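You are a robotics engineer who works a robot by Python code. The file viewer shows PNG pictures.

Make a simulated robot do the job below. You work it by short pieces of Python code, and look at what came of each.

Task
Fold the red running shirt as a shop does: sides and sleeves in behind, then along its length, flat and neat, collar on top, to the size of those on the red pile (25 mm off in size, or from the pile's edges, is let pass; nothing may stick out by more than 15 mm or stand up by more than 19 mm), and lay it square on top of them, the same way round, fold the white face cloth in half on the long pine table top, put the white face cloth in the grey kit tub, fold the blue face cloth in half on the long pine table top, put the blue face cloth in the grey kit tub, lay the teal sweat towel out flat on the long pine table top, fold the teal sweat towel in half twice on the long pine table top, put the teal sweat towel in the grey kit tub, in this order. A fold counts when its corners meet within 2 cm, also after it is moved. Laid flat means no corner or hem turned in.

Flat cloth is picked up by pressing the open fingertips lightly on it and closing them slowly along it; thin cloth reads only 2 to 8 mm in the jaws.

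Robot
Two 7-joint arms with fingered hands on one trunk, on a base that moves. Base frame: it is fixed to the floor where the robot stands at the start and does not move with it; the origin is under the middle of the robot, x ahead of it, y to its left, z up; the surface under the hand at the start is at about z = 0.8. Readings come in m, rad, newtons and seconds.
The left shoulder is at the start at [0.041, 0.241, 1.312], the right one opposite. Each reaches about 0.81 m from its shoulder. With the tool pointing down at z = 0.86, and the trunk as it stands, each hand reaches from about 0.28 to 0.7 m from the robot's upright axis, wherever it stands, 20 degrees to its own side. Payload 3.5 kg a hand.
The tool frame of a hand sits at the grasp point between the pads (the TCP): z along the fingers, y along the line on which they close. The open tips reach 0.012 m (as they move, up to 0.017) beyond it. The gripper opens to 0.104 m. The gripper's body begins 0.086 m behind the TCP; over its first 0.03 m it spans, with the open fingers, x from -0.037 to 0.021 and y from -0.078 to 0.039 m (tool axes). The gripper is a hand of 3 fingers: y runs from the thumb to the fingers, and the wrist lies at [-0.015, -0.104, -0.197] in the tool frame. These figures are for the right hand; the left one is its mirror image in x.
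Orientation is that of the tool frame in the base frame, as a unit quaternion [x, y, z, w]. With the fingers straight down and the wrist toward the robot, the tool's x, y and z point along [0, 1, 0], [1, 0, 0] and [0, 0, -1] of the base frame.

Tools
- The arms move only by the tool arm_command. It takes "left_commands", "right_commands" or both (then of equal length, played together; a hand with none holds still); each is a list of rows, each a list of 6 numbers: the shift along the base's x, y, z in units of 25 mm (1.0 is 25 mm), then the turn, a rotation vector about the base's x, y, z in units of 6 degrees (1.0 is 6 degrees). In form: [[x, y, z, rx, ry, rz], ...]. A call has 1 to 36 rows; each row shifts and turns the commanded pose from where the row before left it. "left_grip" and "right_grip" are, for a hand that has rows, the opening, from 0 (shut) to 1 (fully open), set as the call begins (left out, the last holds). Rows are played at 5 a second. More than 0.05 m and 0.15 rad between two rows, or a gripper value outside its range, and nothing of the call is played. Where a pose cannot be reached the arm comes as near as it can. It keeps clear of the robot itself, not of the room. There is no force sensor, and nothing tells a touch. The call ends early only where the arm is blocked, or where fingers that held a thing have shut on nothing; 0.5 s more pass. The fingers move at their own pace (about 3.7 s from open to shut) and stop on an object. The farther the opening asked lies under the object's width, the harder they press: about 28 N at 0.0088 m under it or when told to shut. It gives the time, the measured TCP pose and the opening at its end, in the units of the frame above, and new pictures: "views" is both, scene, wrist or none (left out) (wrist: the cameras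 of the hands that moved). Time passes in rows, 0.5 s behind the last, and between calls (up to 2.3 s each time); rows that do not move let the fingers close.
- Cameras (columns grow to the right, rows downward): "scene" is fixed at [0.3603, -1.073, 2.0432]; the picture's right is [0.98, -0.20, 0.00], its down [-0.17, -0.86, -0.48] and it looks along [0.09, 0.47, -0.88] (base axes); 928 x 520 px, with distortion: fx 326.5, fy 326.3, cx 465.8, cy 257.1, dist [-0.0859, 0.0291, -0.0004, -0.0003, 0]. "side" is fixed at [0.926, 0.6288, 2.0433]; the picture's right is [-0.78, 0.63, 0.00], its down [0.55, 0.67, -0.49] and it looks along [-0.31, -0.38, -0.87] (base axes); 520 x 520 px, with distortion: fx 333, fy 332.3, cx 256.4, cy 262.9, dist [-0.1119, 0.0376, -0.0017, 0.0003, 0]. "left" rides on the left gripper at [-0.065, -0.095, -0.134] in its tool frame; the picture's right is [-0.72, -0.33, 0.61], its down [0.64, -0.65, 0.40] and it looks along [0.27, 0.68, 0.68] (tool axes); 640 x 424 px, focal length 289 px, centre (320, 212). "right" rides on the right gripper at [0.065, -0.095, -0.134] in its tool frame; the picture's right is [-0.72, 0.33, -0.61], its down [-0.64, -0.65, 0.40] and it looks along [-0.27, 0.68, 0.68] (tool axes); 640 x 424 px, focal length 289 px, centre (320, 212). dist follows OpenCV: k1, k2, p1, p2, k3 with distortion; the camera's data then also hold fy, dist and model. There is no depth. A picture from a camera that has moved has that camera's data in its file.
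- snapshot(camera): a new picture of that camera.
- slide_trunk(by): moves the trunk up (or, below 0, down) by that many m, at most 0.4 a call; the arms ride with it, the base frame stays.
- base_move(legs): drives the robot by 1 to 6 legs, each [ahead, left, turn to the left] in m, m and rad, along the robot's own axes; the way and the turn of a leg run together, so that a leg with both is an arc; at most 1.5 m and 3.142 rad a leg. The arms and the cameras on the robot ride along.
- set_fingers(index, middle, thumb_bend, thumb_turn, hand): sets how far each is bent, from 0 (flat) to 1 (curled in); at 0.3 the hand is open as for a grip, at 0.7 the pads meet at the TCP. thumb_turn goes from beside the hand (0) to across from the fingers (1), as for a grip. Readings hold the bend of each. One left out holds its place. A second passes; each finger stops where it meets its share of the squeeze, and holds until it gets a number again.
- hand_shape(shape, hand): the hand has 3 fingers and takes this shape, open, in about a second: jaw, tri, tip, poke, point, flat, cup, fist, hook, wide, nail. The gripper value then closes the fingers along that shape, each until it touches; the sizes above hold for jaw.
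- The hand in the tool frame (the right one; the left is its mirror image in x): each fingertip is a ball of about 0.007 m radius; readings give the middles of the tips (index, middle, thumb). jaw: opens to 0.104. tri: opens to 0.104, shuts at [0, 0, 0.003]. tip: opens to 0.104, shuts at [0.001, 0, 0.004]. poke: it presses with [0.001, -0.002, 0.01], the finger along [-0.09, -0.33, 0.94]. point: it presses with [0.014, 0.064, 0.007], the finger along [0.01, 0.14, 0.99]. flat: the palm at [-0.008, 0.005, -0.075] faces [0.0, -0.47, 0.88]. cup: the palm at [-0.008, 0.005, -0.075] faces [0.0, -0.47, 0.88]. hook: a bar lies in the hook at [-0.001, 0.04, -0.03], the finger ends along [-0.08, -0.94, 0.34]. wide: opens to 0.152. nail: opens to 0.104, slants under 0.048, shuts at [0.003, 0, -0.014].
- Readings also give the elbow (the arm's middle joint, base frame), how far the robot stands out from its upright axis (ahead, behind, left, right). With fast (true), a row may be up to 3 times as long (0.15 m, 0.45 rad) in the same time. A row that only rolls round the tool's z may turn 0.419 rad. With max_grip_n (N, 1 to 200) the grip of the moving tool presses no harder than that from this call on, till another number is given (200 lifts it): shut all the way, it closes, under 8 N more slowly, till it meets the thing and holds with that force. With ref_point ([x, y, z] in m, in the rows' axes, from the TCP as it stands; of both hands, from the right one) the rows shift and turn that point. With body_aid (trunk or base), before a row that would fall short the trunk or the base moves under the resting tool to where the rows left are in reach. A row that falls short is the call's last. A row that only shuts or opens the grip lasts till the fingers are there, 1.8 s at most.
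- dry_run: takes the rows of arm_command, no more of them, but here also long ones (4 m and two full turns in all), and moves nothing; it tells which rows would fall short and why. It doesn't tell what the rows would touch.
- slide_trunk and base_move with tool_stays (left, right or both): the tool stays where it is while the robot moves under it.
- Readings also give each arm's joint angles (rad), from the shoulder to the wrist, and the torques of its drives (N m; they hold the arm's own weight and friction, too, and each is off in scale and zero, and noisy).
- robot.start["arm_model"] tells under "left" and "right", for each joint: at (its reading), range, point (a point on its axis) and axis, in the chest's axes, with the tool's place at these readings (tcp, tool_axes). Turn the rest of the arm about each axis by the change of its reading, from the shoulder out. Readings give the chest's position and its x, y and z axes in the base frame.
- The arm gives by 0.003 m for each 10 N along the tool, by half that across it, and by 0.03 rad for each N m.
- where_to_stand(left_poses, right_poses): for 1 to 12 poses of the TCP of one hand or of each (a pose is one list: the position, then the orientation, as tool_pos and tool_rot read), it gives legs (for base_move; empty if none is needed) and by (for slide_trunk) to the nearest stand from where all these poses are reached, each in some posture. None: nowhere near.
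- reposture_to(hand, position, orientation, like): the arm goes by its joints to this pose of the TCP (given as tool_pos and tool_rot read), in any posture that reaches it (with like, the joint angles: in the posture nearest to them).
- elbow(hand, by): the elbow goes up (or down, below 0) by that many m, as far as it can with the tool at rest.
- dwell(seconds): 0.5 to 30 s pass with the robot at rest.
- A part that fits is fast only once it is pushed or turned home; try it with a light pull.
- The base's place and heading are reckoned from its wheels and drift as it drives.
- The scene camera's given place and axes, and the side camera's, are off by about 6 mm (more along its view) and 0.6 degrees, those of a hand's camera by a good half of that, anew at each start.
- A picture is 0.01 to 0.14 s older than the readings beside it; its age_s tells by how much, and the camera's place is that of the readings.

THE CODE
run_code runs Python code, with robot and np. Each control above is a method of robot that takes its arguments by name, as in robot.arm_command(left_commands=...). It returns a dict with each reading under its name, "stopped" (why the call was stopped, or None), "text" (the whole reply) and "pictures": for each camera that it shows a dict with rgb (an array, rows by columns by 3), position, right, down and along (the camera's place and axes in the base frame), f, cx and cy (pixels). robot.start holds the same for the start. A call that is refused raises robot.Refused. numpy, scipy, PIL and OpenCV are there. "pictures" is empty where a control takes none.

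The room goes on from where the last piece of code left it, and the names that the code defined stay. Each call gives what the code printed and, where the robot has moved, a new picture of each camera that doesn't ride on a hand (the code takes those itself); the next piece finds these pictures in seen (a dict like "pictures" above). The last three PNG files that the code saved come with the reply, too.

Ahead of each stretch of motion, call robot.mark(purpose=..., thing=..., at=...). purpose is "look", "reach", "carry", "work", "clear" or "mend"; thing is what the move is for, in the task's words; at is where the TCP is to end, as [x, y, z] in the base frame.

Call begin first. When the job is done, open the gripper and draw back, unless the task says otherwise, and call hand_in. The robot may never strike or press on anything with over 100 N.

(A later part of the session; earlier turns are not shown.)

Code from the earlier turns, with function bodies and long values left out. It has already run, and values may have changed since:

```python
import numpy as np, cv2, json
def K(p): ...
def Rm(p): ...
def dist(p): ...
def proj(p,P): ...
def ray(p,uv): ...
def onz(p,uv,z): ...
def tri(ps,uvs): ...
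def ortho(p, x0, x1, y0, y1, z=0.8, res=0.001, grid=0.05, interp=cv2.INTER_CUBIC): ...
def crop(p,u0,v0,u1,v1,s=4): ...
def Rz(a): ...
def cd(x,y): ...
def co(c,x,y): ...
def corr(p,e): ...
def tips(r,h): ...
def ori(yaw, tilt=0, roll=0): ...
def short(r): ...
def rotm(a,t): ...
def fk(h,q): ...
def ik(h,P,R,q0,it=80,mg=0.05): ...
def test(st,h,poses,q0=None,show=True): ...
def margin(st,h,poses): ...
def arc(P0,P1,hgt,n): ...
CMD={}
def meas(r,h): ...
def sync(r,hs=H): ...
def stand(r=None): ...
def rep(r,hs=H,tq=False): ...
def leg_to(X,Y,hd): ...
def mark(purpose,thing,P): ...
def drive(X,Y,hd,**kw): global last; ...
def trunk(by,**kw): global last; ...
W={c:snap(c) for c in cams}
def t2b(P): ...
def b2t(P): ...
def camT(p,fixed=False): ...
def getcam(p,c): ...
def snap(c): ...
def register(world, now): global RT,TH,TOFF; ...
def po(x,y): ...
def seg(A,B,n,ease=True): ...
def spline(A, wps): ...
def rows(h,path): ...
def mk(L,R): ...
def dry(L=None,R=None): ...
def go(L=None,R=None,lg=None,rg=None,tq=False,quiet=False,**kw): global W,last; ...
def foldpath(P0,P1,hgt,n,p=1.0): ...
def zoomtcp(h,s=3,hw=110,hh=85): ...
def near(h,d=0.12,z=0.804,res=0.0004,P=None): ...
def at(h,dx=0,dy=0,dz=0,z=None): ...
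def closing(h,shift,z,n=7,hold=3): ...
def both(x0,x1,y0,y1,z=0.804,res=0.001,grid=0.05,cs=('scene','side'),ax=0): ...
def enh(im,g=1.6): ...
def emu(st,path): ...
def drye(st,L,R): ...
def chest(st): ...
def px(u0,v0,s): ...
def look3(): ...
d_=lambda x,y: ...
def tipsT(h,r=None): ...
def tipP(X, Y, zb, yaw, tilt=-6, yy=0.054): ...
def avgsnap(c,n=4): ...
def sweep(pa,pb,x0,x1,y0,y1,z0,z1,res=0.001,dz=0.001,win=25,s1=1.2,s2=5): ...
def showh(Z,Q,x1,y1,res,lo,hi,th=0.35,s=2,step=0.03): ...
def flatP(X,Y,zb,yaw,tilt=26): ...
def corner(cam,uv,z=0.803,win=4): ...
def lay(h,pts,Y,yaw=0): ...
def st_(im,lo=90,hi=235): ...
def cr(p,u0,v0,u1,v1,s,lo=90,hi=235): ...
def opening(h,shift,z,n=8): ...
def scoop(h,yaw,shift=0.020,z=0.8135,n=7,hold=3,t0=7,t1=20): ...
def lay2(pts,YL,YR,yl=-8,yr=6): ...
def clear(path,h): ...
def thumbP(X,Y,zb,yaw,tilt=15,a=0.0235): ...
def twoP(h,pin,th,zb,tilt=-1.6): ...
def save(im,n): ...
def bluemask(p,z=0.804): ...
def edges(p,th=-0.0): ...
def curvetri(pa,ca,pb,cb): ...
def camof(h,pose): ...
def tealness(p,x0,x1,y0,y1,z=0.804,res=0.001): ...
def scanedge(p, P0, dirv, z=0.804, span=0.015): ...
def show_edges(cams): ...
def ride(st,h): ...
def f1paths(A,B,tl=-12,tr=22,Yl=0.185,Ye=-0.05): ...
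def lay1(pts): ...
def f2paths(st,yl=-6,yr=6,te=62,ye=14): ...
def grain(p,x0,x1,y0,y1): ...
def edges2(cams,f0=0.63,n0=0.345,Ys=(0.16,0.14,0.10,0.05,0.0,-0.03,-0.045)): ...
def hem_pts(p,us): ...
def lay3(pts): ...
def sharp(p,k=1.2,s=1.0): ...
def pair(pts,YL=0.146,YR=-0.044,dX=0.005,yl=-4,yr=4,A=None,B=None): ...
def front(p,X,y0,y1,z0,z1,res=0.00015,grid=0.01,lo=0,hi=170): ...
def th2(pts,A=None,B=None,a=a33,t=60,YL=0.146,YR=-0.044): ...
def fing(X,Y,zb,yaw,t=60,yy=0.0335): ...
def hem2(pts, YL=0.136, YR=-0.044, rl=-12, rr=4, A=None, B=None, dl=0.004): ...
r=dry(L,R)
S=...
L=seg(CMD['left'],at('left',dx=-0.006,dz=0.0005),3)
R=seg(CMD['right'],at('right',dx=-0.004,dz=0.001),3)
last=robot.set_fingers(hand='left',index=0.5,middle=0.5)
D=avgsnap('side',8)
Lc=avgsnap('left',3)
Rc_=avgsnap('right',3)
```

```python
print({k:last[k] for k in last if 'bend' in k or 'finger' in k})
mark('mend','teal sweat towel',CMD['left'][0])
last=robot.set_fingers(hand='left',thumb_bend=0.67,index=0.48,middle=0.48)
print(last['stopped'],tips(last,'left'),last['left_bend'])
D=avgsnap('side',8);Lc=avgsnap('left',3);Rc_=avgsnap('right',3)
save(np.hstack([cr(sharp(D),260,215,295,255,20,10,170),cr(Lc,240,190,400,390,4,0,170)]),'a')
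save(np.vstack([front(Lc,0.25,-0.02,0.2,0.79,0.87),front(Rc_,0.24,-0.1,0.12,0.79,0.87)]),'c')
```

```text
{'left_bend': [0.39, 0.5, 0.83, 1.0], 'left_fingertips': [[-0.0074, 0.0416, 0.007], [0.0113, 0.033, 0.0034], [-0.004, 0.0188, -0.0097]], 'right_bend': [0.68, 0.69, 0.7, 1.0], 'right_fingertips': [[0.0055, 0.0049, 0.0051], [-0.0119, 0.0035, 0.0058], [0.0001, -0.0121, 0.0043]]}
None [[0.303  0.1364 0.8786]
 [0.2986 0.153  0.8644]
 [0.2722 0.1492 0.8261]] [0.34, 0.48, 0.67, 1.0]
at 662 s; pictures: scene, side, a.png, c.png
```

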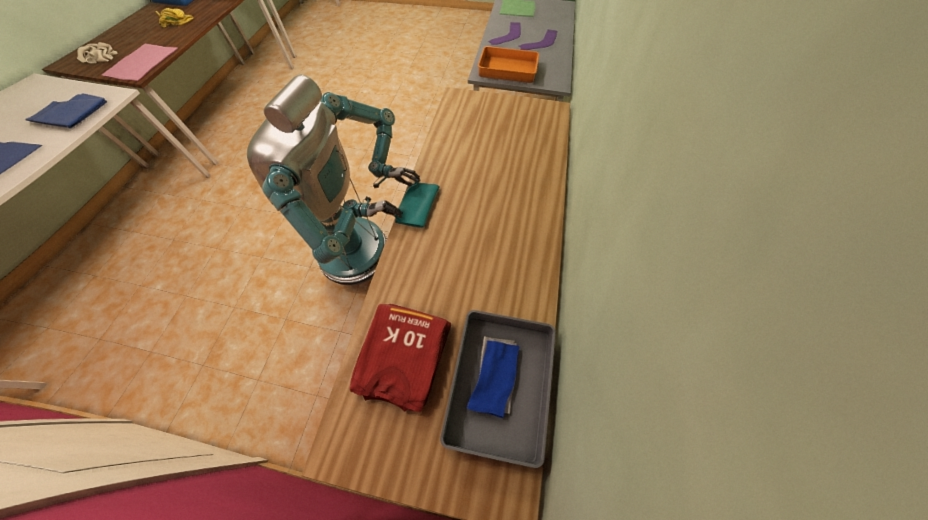

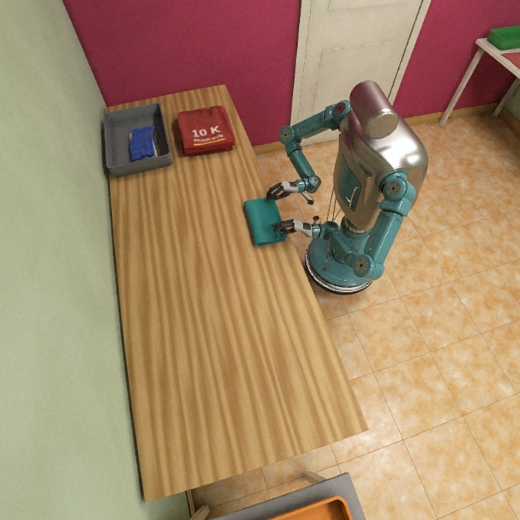

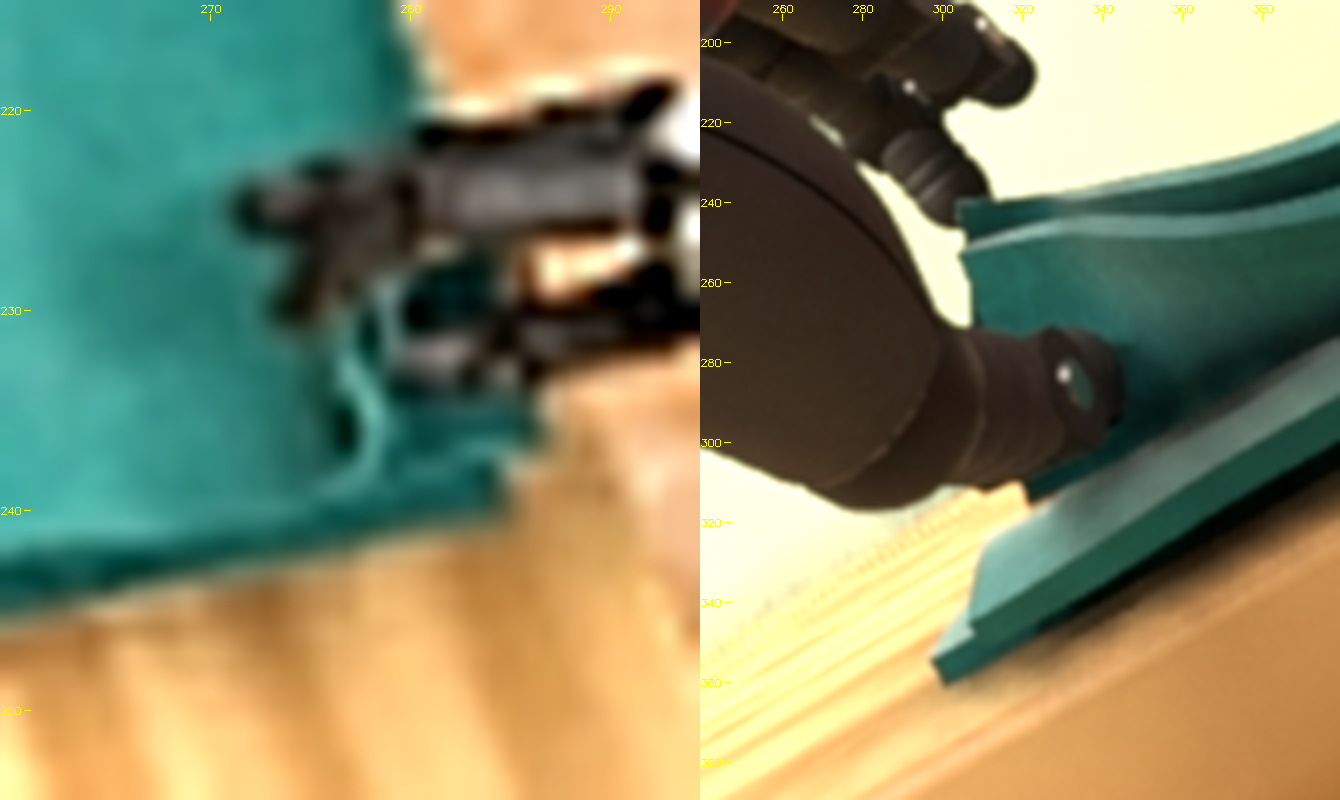

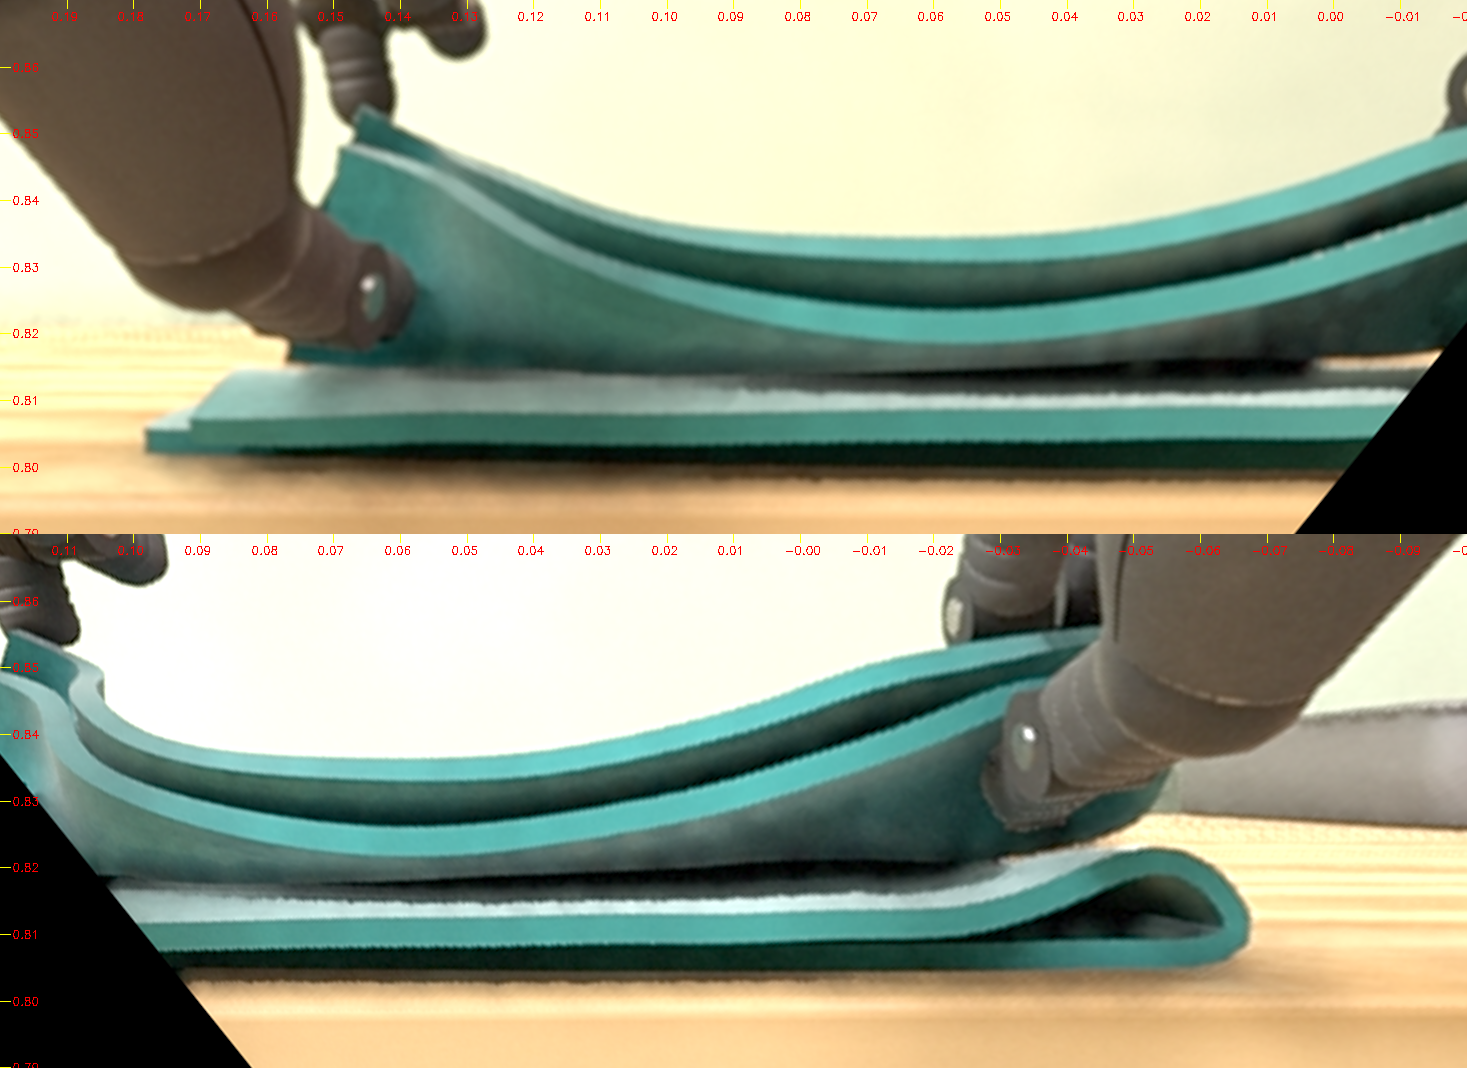

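```python
L=seg(CMD['left'],at('left',dx=-0.055,dy=0.008,dz=0.002),7)
r=dry(L,None)
if 'fall short' not in r['text']:
    mark('clear','teal sweat towel',L[-1][0])
    go(L,None)
    print(tips(last,'left'))
    D=avgsnap('side',8);Lc=avgsnap('left',3);Rc_=avgsnap('right',3)
    save(np.hstack([cr(sharp(D),260,215,295,255,20,10,170),cr(Lc,280,160,440,360,4,0,170)]),'a')
    save(np.vstack([front(Lc,0.25,-0.02,0.2,0.79,0.87),front(Rc_,0.24,-0.1,0.12,0.79,0.87)]),'c')
```

```text
every row is in reach
left fingertips at the last pose, as now bent (base frame): [[0.288, 0.055, 0.881], [0.29, 0.074, 0.866], [0.263, 0.077, 0.828]]
t 663.8 stopped None stand [-0.223  0.051  0.227 -0.186]
  left [0.2204 0.1525 0.8386] d(mm) [ 1.4 -0.5  0.1] drot [ 0.  -0.3  0.3] w 0.0486 tipz [0.8737 0.8594 0.8205] q [ 0.84  0.77 -1.78  2.17 -1.24 -1.45  1.93]
[[0.2483 0.1441 0.8807]
 [0.2439 0.1607 0.8664]
 [0.217  0.1548 0.8275]]
at 664 s; pictures: scene, side, a.png, c.png
```

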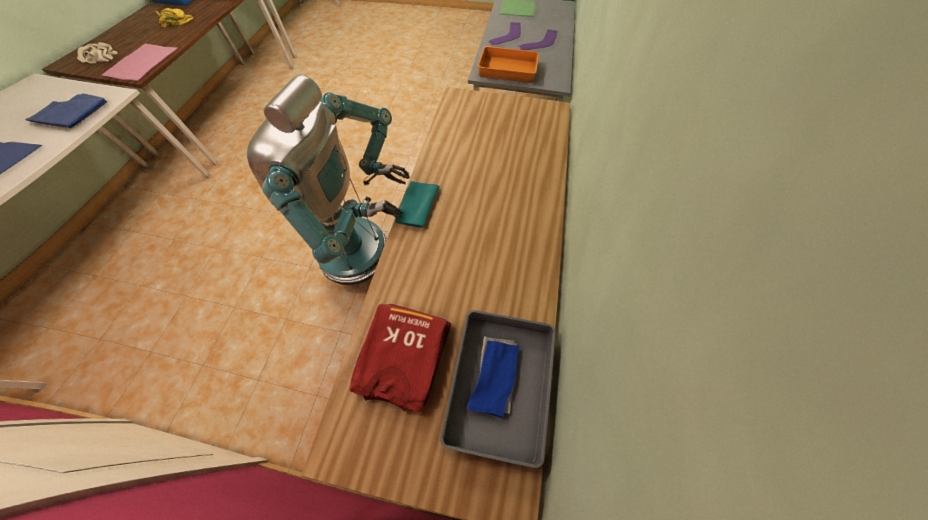

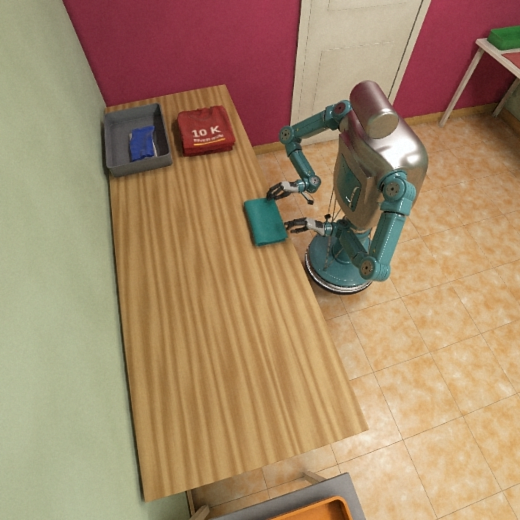

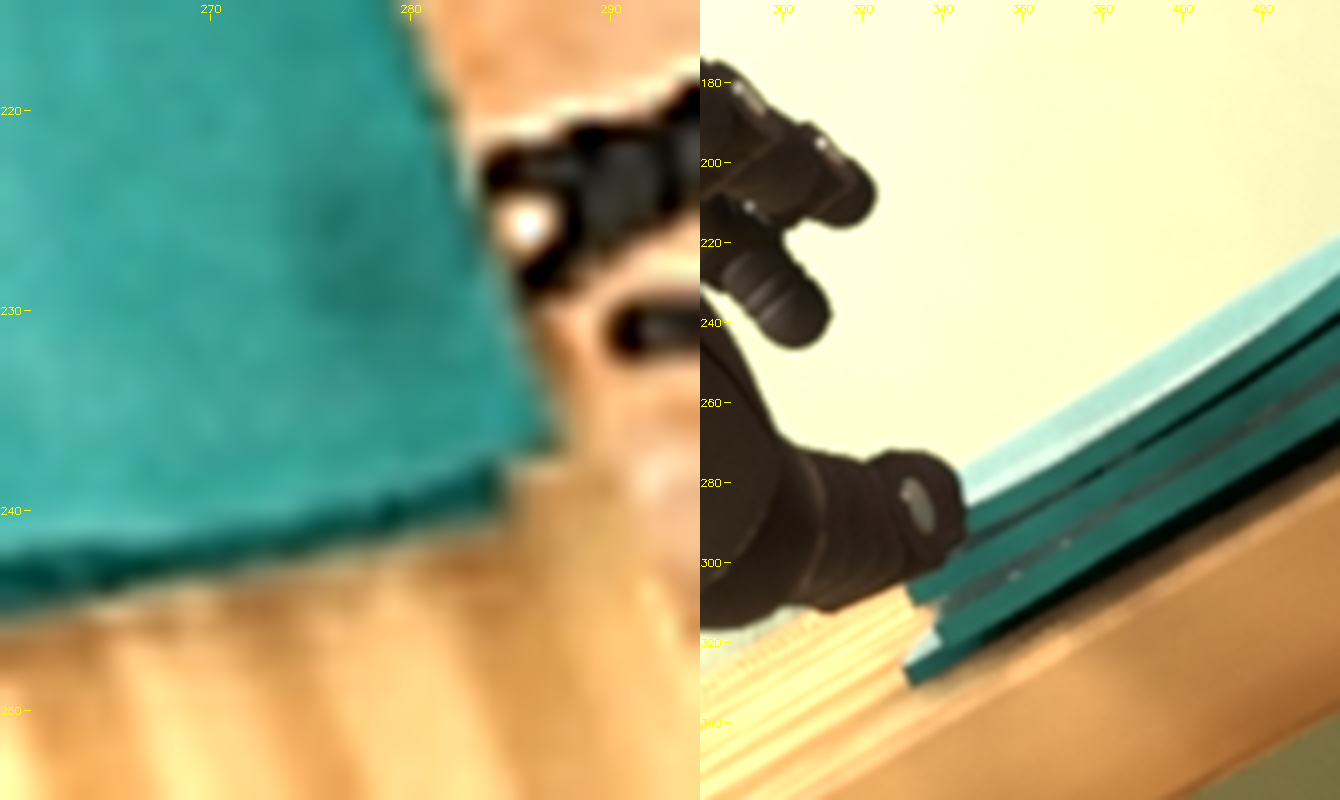

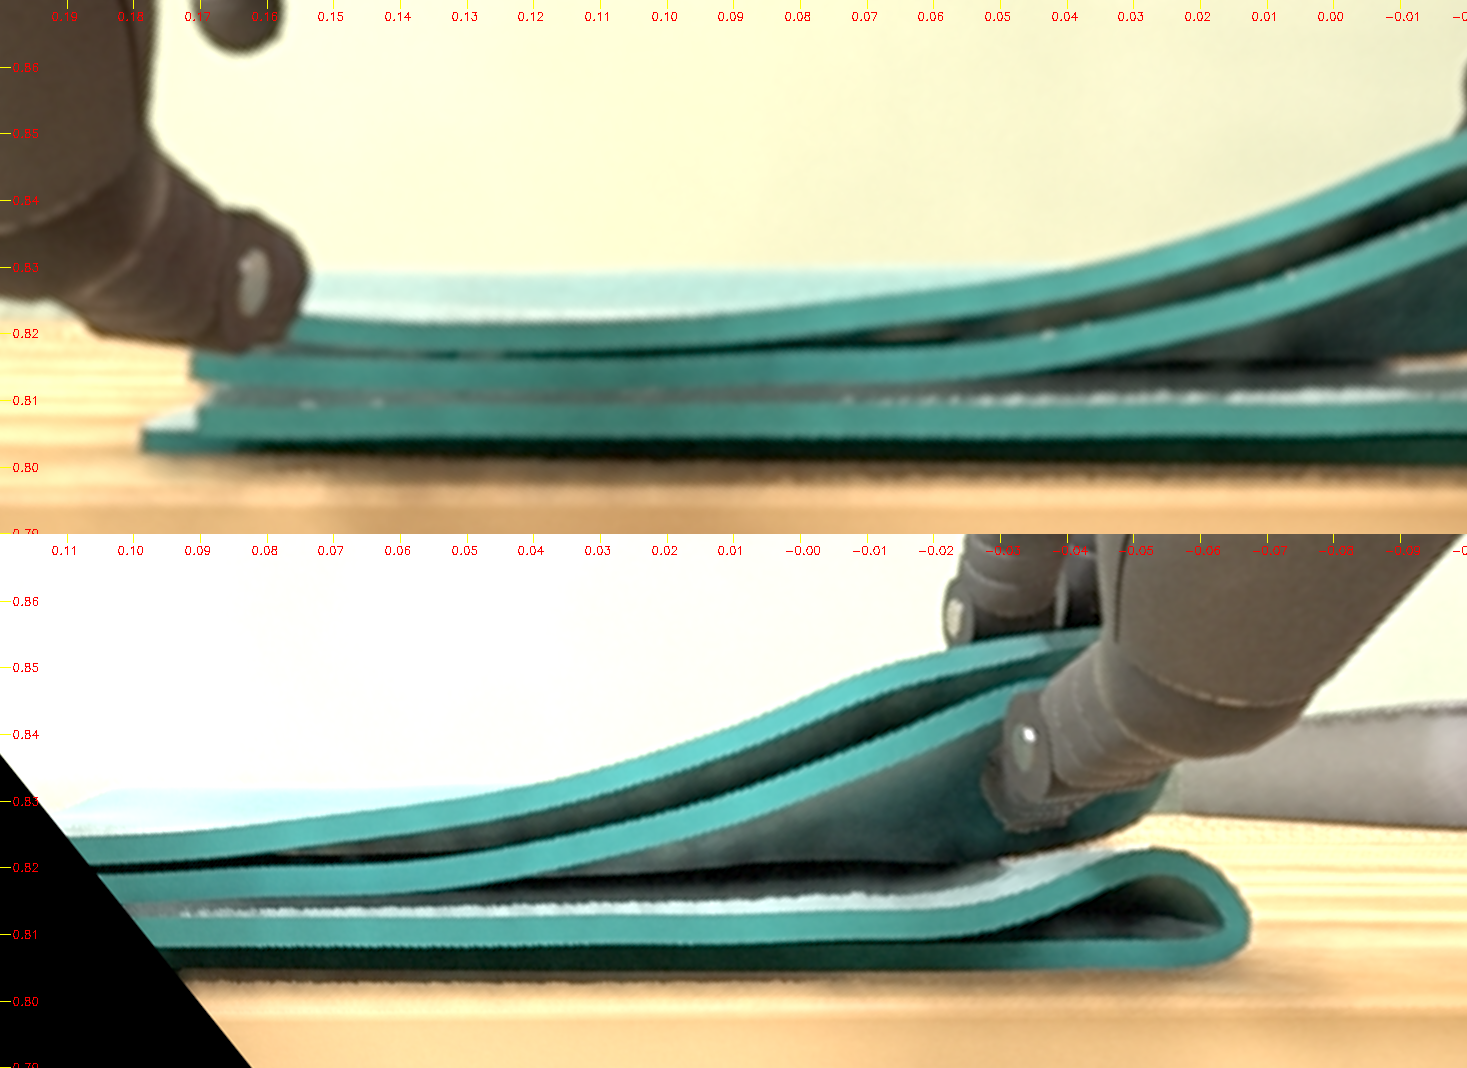

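```python
for z in (0.82,0.823,0.826): print(z,onz(D,np.array([[287.6,236.7]]),z))
print('L4',tri([Lc,D],[np.array([[330.3,326.]]),np.array([[285.4,240.8]])]))
print('L3',tri([Lc,D],[np.array([[337.5,315.]]),np.array([[287.6,237.5]])]))
S=avgsnap('scene',10);D=avgsnap('side',10)
save(np.hstack([cr(sharp(D),272,224,295,247,30,10,190),cr(sharp(S),402,172,425,195,30,10,190)]),'a')
save(np.hstack([ortho(sharp(S),0.2,0.42,-0.10,0.21,0.822,0.0004,0.02),ortho(sharp(D),0.2,0.42,-0.10,0.21,0.822,0.0004,0.02)])*1.3,'b')
```

```text
0.82 [[0.2447 0.1727 0.82  ]]
0.823 [[0.2456 0.1746 0.823 ]]
0.826 [[0.2465 0.1765 0.826 ]]
L4 (array([0.257 , 0.1809, 0.805 ]), [0.0005, 0.0005])
L3 (array([0.2432, 0.1696, 0.8099]), [0.0009, 0.0009])
at 664 s; pictures: a.png, b.png
```

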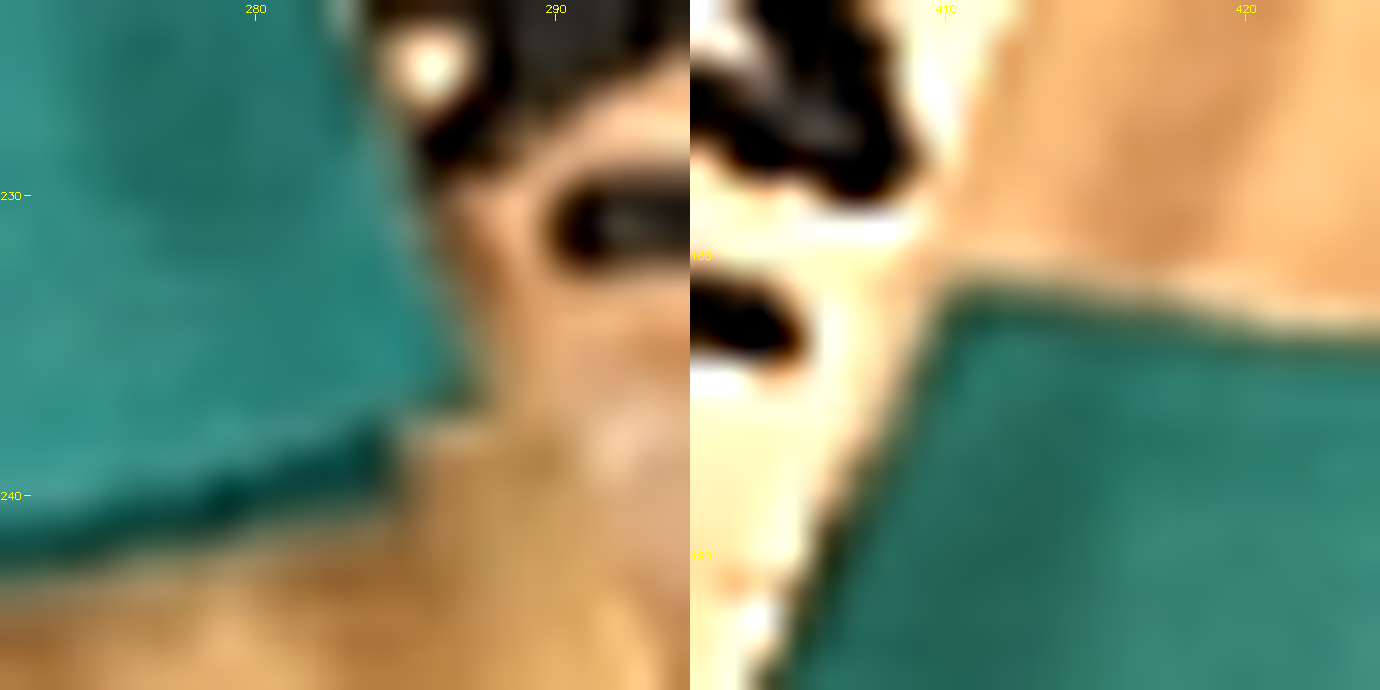

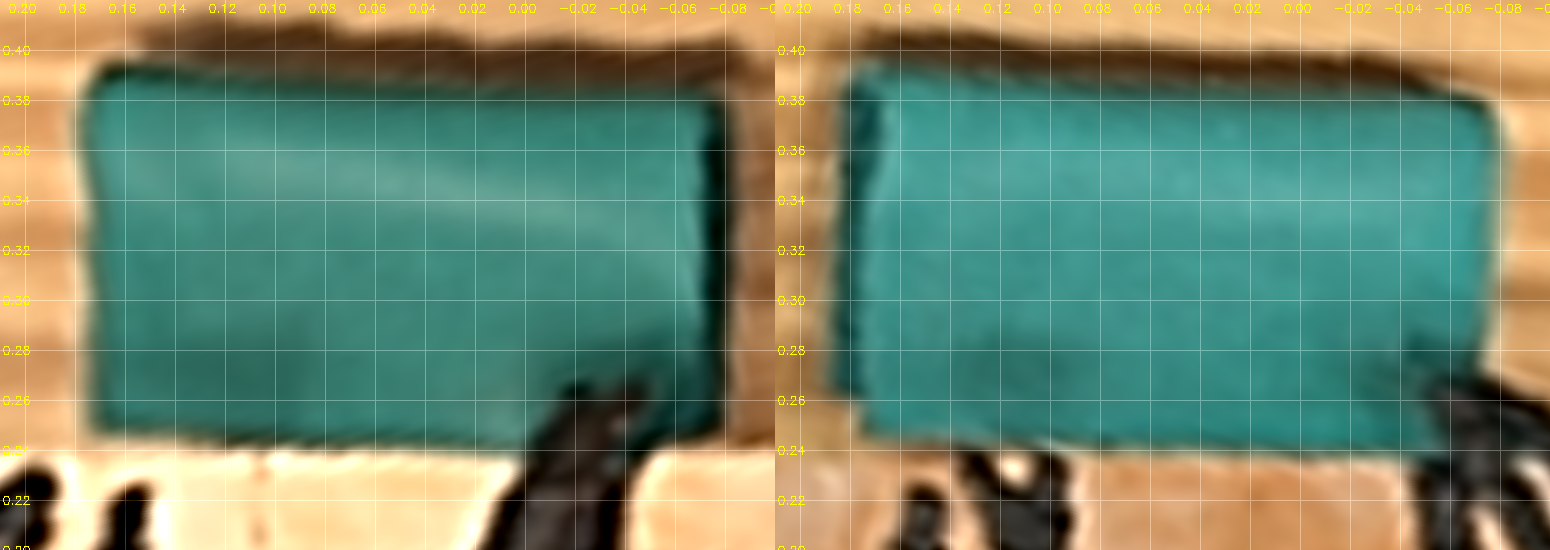

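```python
R=seg(CMD['right'],at('right',dy=0.003,dx=0.001),2)
mark('work','teal sweat towel',R[-1][0])
go(None,R)
mark('clear','teal sweat towel',CMD['right'][0]+np.array([-0.045,-0.015,0]))
last=robot.set_fingers(hand='right',thumb_bend=0.68,index=0.48,middle=0.48)
print(last['stopped'],tips(last,'right'),last['right_bend'])
Rc_=avgsnap('right',3);Lc=avgsnap('left',3)
save(np.vstack([front(Lc,0.25,-0.02,0.2,0.79,0.87),front(Rc_,0.24,-0.1,0.12,0.79,0.87)]),'c')
```

```text
t 664.5 stopped None stand [-0.223  0.051  0.227 -0.186]
  right [ 0.2601 -0.0388  0.8435] d(mm) [ 1.1 -0.8 -0.5] drot [0.1 0.4 0.1] w 0.0 tipz [0.8384 0.8376 0.8239] q [ 1.03  0.55 -1.88  2.08 -1.   -1.74  1.81]
None [[ 0.2805 -0.0334  0.8715]
 [ 0.2811 -0.051   0.8713]
 [ 0.2556 -0.042   0.8331]] [0.49, 0.49, 0.67, 1.0]
at 666 s; pictures: scene, side, c.png
```

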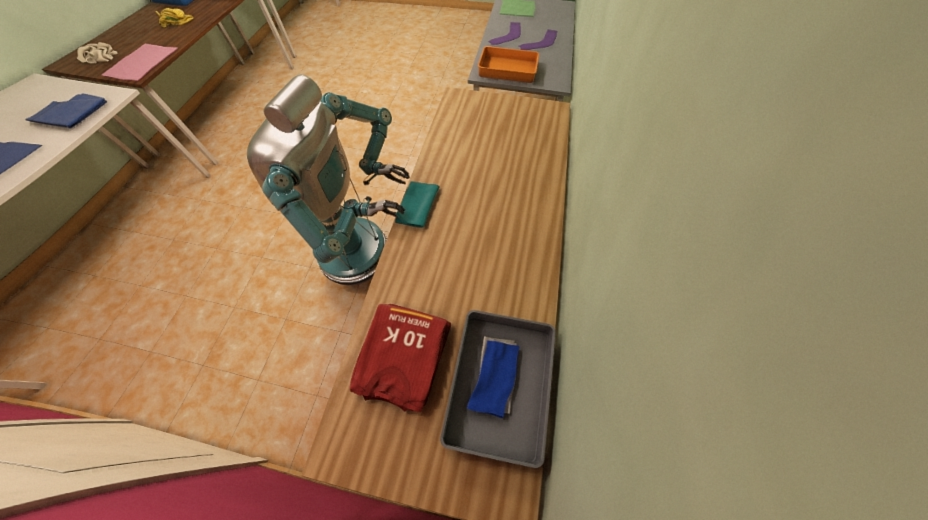

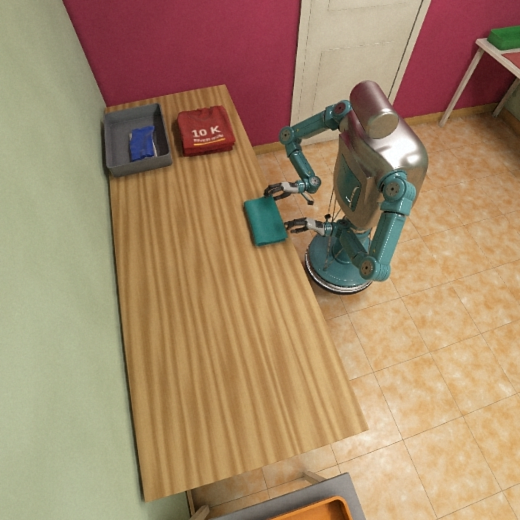

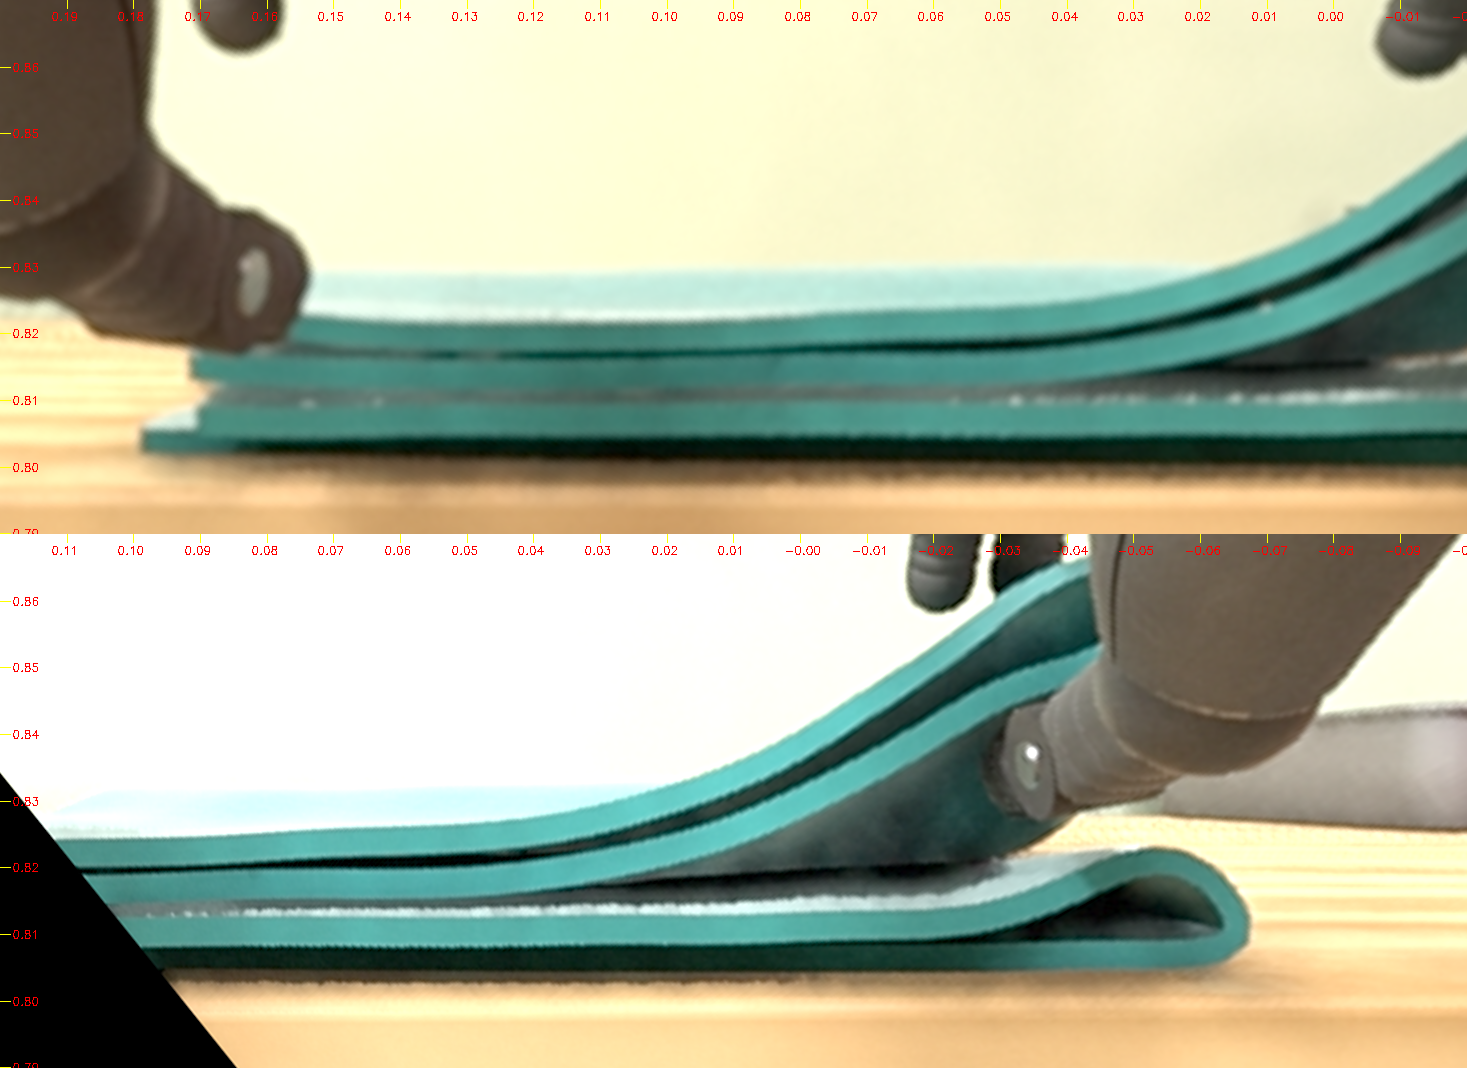

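```python
R=seg(CMD['right'],at('right',dx=-0.052,dy=-0.006,dz=0.002),7)
L=seg(CMD['left'],(np.array([0.213,0.146,0.858]),ori(-2,56,-8)),7)
r=dry(L,R)
if 'fall short' not in r['text']:
    mark('clear','teal sweat towel',R[-1][0])
    go(L,R)
    last=robot.dwell(seconds=2)
    D=avgsnap('side',8);S=avgsnap('scene',8);Lc=avgsnap('left',3);Rc_=avgsnap('right',3)
    save(np.hstack([cr(sharp(D),272,224,295,247,30,10,190),cr(Lc,310,300,390,380,8,0,170)[:640].repeat(1,0)][:1]),'a')
    save(np.hstack([Lc['rgb'],Rc_['rgb']]),'b')
    save(np.vstack([front(Lc,0.25,-0.02,0.2,0.79,0.87),front(Rc_,0.24,-0.1,0.12,0.79,0.87)]),'c')
```

```text
every row is in reach
left fingertips at the last pose, as now bent (base frame): [[0.283, 0.049, 0.899], [0.283, 0.069, 0.884], [0.254, 0.074, 0.848]]
right fingertips at the last pose, as now bent (base frame): [[0.202, -0.108, 0.874], [0.196, -0.124, 0.874], [0.176, -0.107, 0.835]]
t 667.6 stopped None stand [-0.223  0.051  0.227 -0.186]
  left [0.2143 0.146  0.8581] d(mm) [ 1.3 -0.   0.1] drot [ 0.1 -0.3  0.2] w 0.0491 tipz [0.8911 0.8776 0.8403] q [ 0.84  0.74 -1.74  2.29 -1.11 -1.52  1.73]
  right [ 0.2076 -0.0446  0.846 ] d(mm) [ 0.6 -0.6  0. ] drot [ 0.1  0.3 -0. ] w 0.032 tipz [0.8691 0.8667 0.8285] q [ 0.8   0.61 -1.78  2.18 -1.2  -1.71  1.67]
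at 670 s; pictures: scene, side, a.png, b.png, c.png
```

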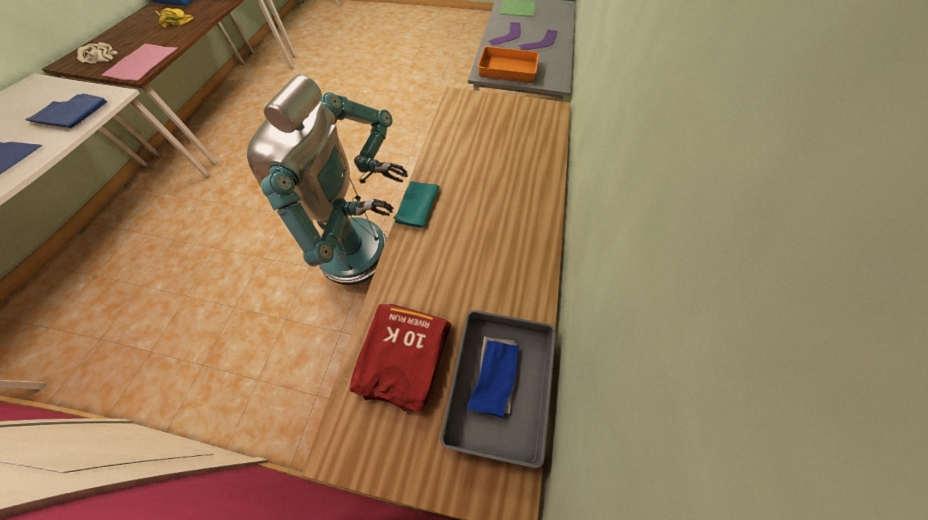

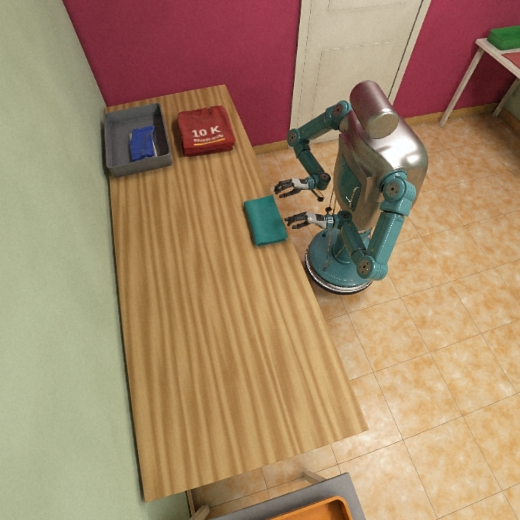

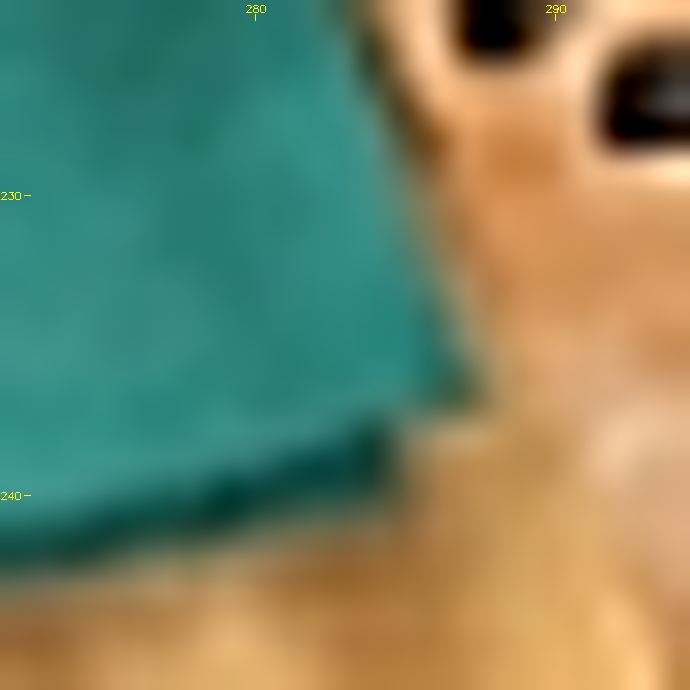

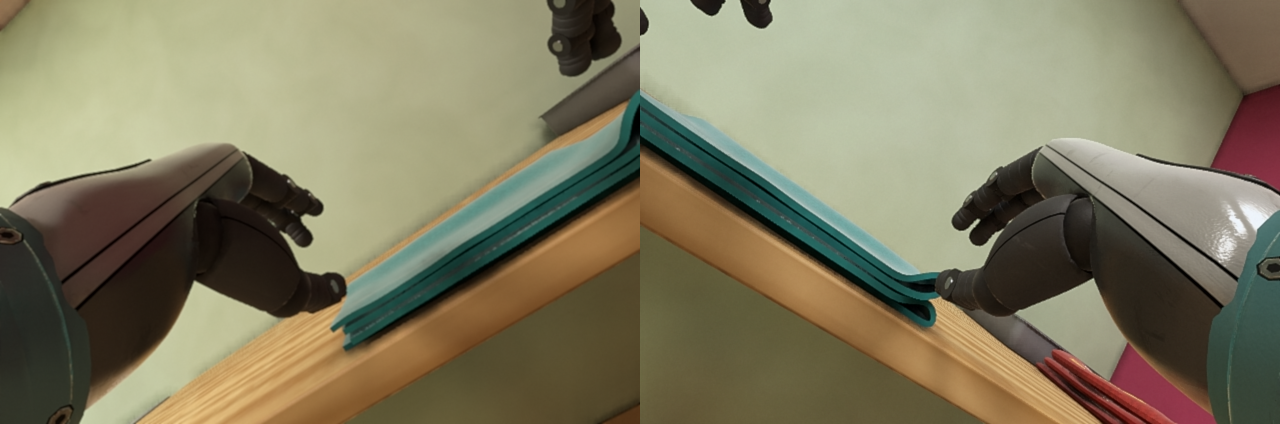

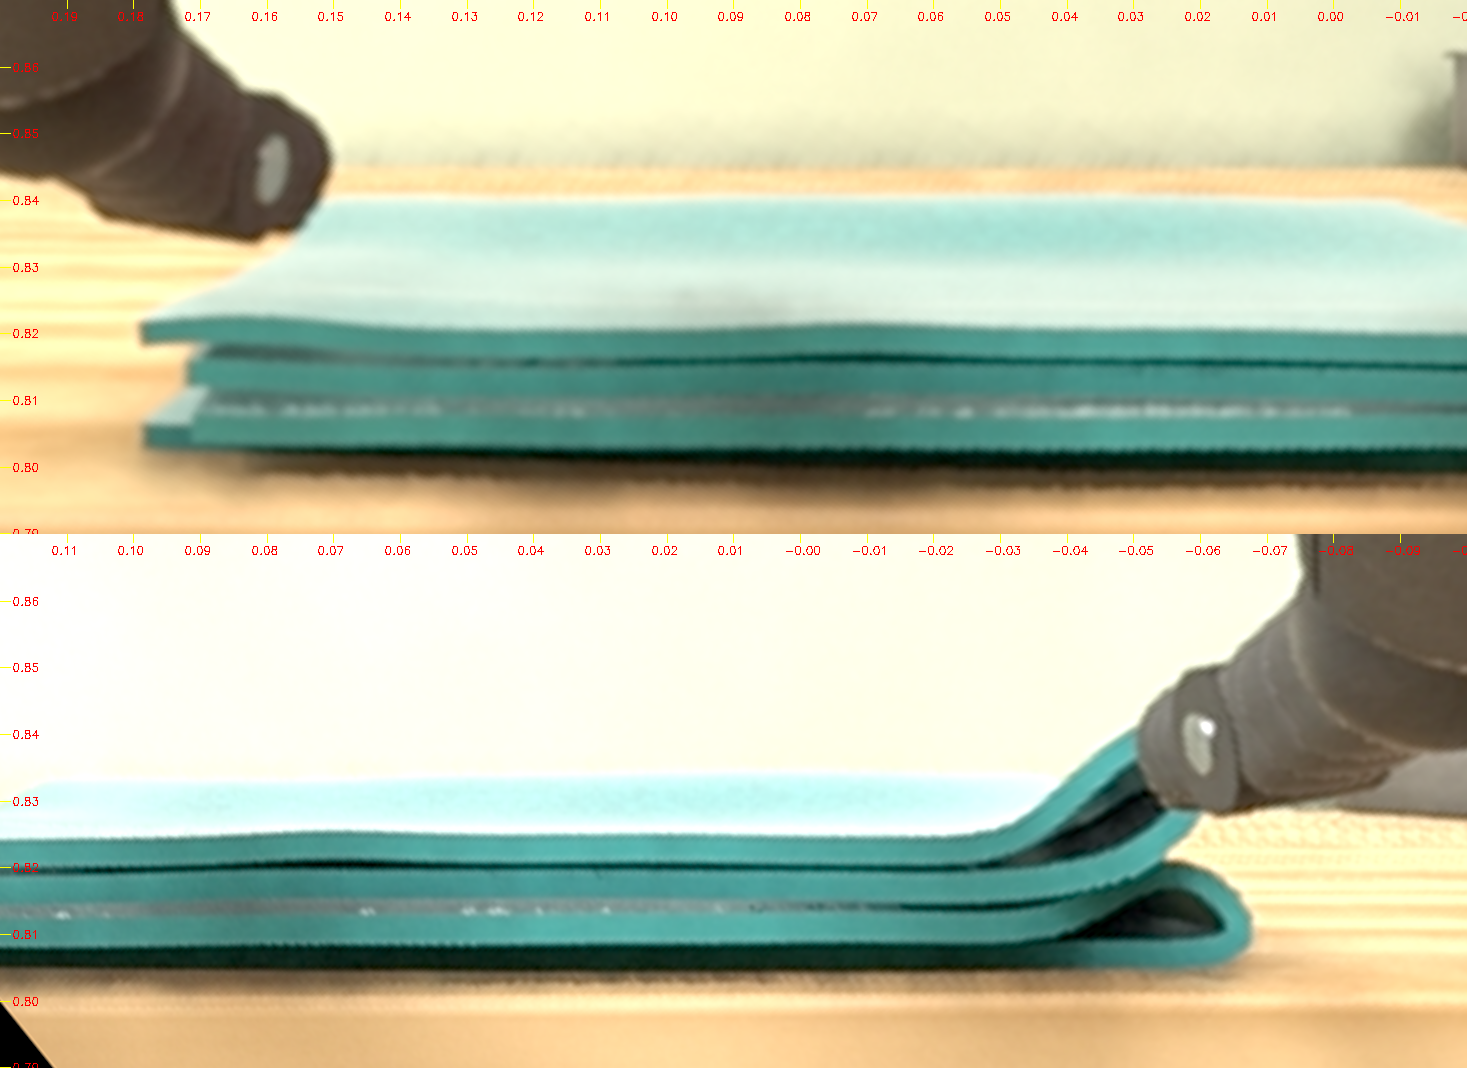

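```python
Lc=avgsnap('left',6)
save(cr(sharp(Lc,0.8),320,305,370,360,16,0,200),'a')
Lc0=Lc
def pix(cam,X,Y,z): return proj(cam,[[X,Y,z]])[0]
cs={'L1':(0.179,0.8217),'L2':(0.172,0.816),'L3':(0.1712,0.808),'L4':(0.1783,0.8062)}
for k,(y,z) in cs.items():
    uv=pix(Lc,0.25,y,z);print(k,uv)
    d=ray(Lc,uv[None])[0]
    for X in (0.240,0.244,0.248,0.252,0.257):
        P=Lc['position']+d*(X-Lc['position'][0])/d[0];print('   ',P,proj(D,P)[0])
```

```text
L1 [329.9334 327.7495]
    [0.24   0.1756 0.8234] [288.8678 236.5302]
    [0.244  0.1769 0.8227] [288.1052 237.0731]
    [0.248  0.1783 0.822 ] [287.3417 237.6166]
    [0.252  0.1797 0.8214] [286.5775 238.1607]
    [0.257  0.1814 0.8205] [285.621  238.8416]
L2 [342.2683 329.7112]
    [0.24   0.1689 0.8179] [288.2751 236.0346]
    [0.244  0.1701 0.8172] [287.5045 236.5645]
    [0.248  0.1714 0.8164] [286.7333 237.0949]
    [0.252  0.1726 0.8156] [285.9615 237.6257]
    [0.257  0.1742 0.8146] [284.9957 238.2898]
L3 [349.5443 339.0848]
    [0.24   0.1681 0.8103] [288.0848 236.8657]
    [0.244  0.1693 0.8094] [287.314 237.41 ]
    [0.248  0.1706 0.8085] [286.5427 237.9546]
    [0.252  0.1718 0.8075] [285.7709 238.4995]
    [0.257  0.1733 0.8064] [284.8054 239.1812]
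L4 [342.8442 346.4403]
    [0.24   0.1749 0.8086] [288.5531 238.2815]
    [0.244  0.1762 0.8076] [287.7908 238.8551]
    [0.248  0.1776 0.8067] [287.028  239.4291]
    [0.252  0.179  0.8057] [286.2646 240.0035]
    [0.257  0.1807 0.8045] [285.3097 240.7221]
at 670 s; pictures: a.png
```

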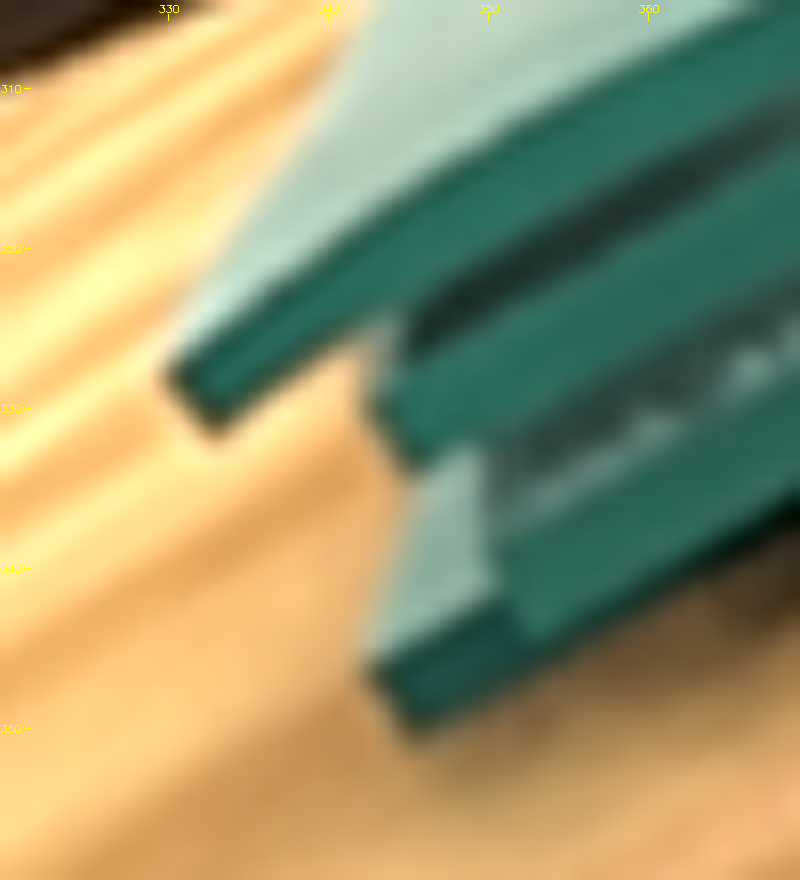

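```python
def fing2(X,Y,zb,yaw,t,yy,zz=0.0075):
    R_=ori(yaw,t);return (np.array([X,Y,zb+0.007])-R_@np.array([0,yy,zz]),R_)
PL=fing2(0.283,0.140,0.836,-7,42,0.049);PR=fing2(0.268,-0.036,0.846,7,42,0.049)
print(PL[0],PR[0])
L=spline(CMD['left'],[(np.array([0.218,0.145,0.838]),ori(-4,50,-4),5),(np.array([0.233,0.144,0.818]),ori(-7,44,0),4),PL+(3,)])
R=spline(CMD['right'],[(np.array([0.211,-0.043,0.838]),ori(3,52,2),5),(np.array([0.221,-0.041,0.826]),ori(7,44,0),4),PR+(3,)])
print(margin(stand(),'left',L),margin(stand(),'right',R))
r=dry(L,R)
if 'fall short' not in r['text']:
    mark('reach','teal sweat towel',L[-1][0])
    go(L,R,lg=0.8,rg=0.8,views='wrist')
    print(tips(last,'left'),tips(last,'right'),last['left_fingertips'],last['right_fingertips'])
    save(np.hstack([W['left']['rgb'],W['right']['rgb']]),'b')
```

```text
[0.2419 0.145  0.8158] [ 0.2269 -0.041   0.8258]
0.04275938832738746 0.042546383303343926
every row is in reach
left fingertips at the last pose, as now bent (base frame): [[0.316, 0.032, 0.847], [0.313, 0.054, 0.836], [0.278, 0.064, 0.807]]
right fingertips at the last pose, as now bent (base frame): [[0.23, -0.112, 0.847], [0.225, -0.128, 0.846], [0.193, -0.111, 0.817]]
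t 672.4 stopped None stand [-0.223  0.051  0.227 -0.186]
  left [0.2424 0.145  0.8154] d(mm) [ 0.6 -0.  -0.4] drot [ 0.2 -0.1  0.1] w 0.0819 tipz [0.8386 0.8369 0.7728] q [ 0.9   0.7  -1.65  2.24 -0.74 -1.47  1.61]
  right [ 0.228  -0.0417  0.8257] d(mm) [ 1.1 -0.6 -0.1] drot [ 0.2  0.2 -0.2] w 0.0863 tipz [0.8479 0.8467 0.7824] q [ 0.89  0.69 -1.66  2.3  -0.74 -1.53  1.57]
[[0.2808 0.1342 0.8456]
 [0.2814 0.1516 0.8439]
 [0.2084 0.1505 0.7798]] [[ 0.2655 -0.0309  0.8549]
 [ 0.2674 -0.048   0.8537]
 [ 0.1929 -0.0455  0.7894]] [[-0.006, 0.0495, 0.004], [0.0113, 0.0472, 0.0043], [0.0012, -0.0494, 0.0033]] [[0.0063, 0.0482, 0.004], [-0.0109, 0.0473, 0.0047], [0.0002, -0.0505, 0.0035]]
at 672 s; pictures: scene, side, b.png
```

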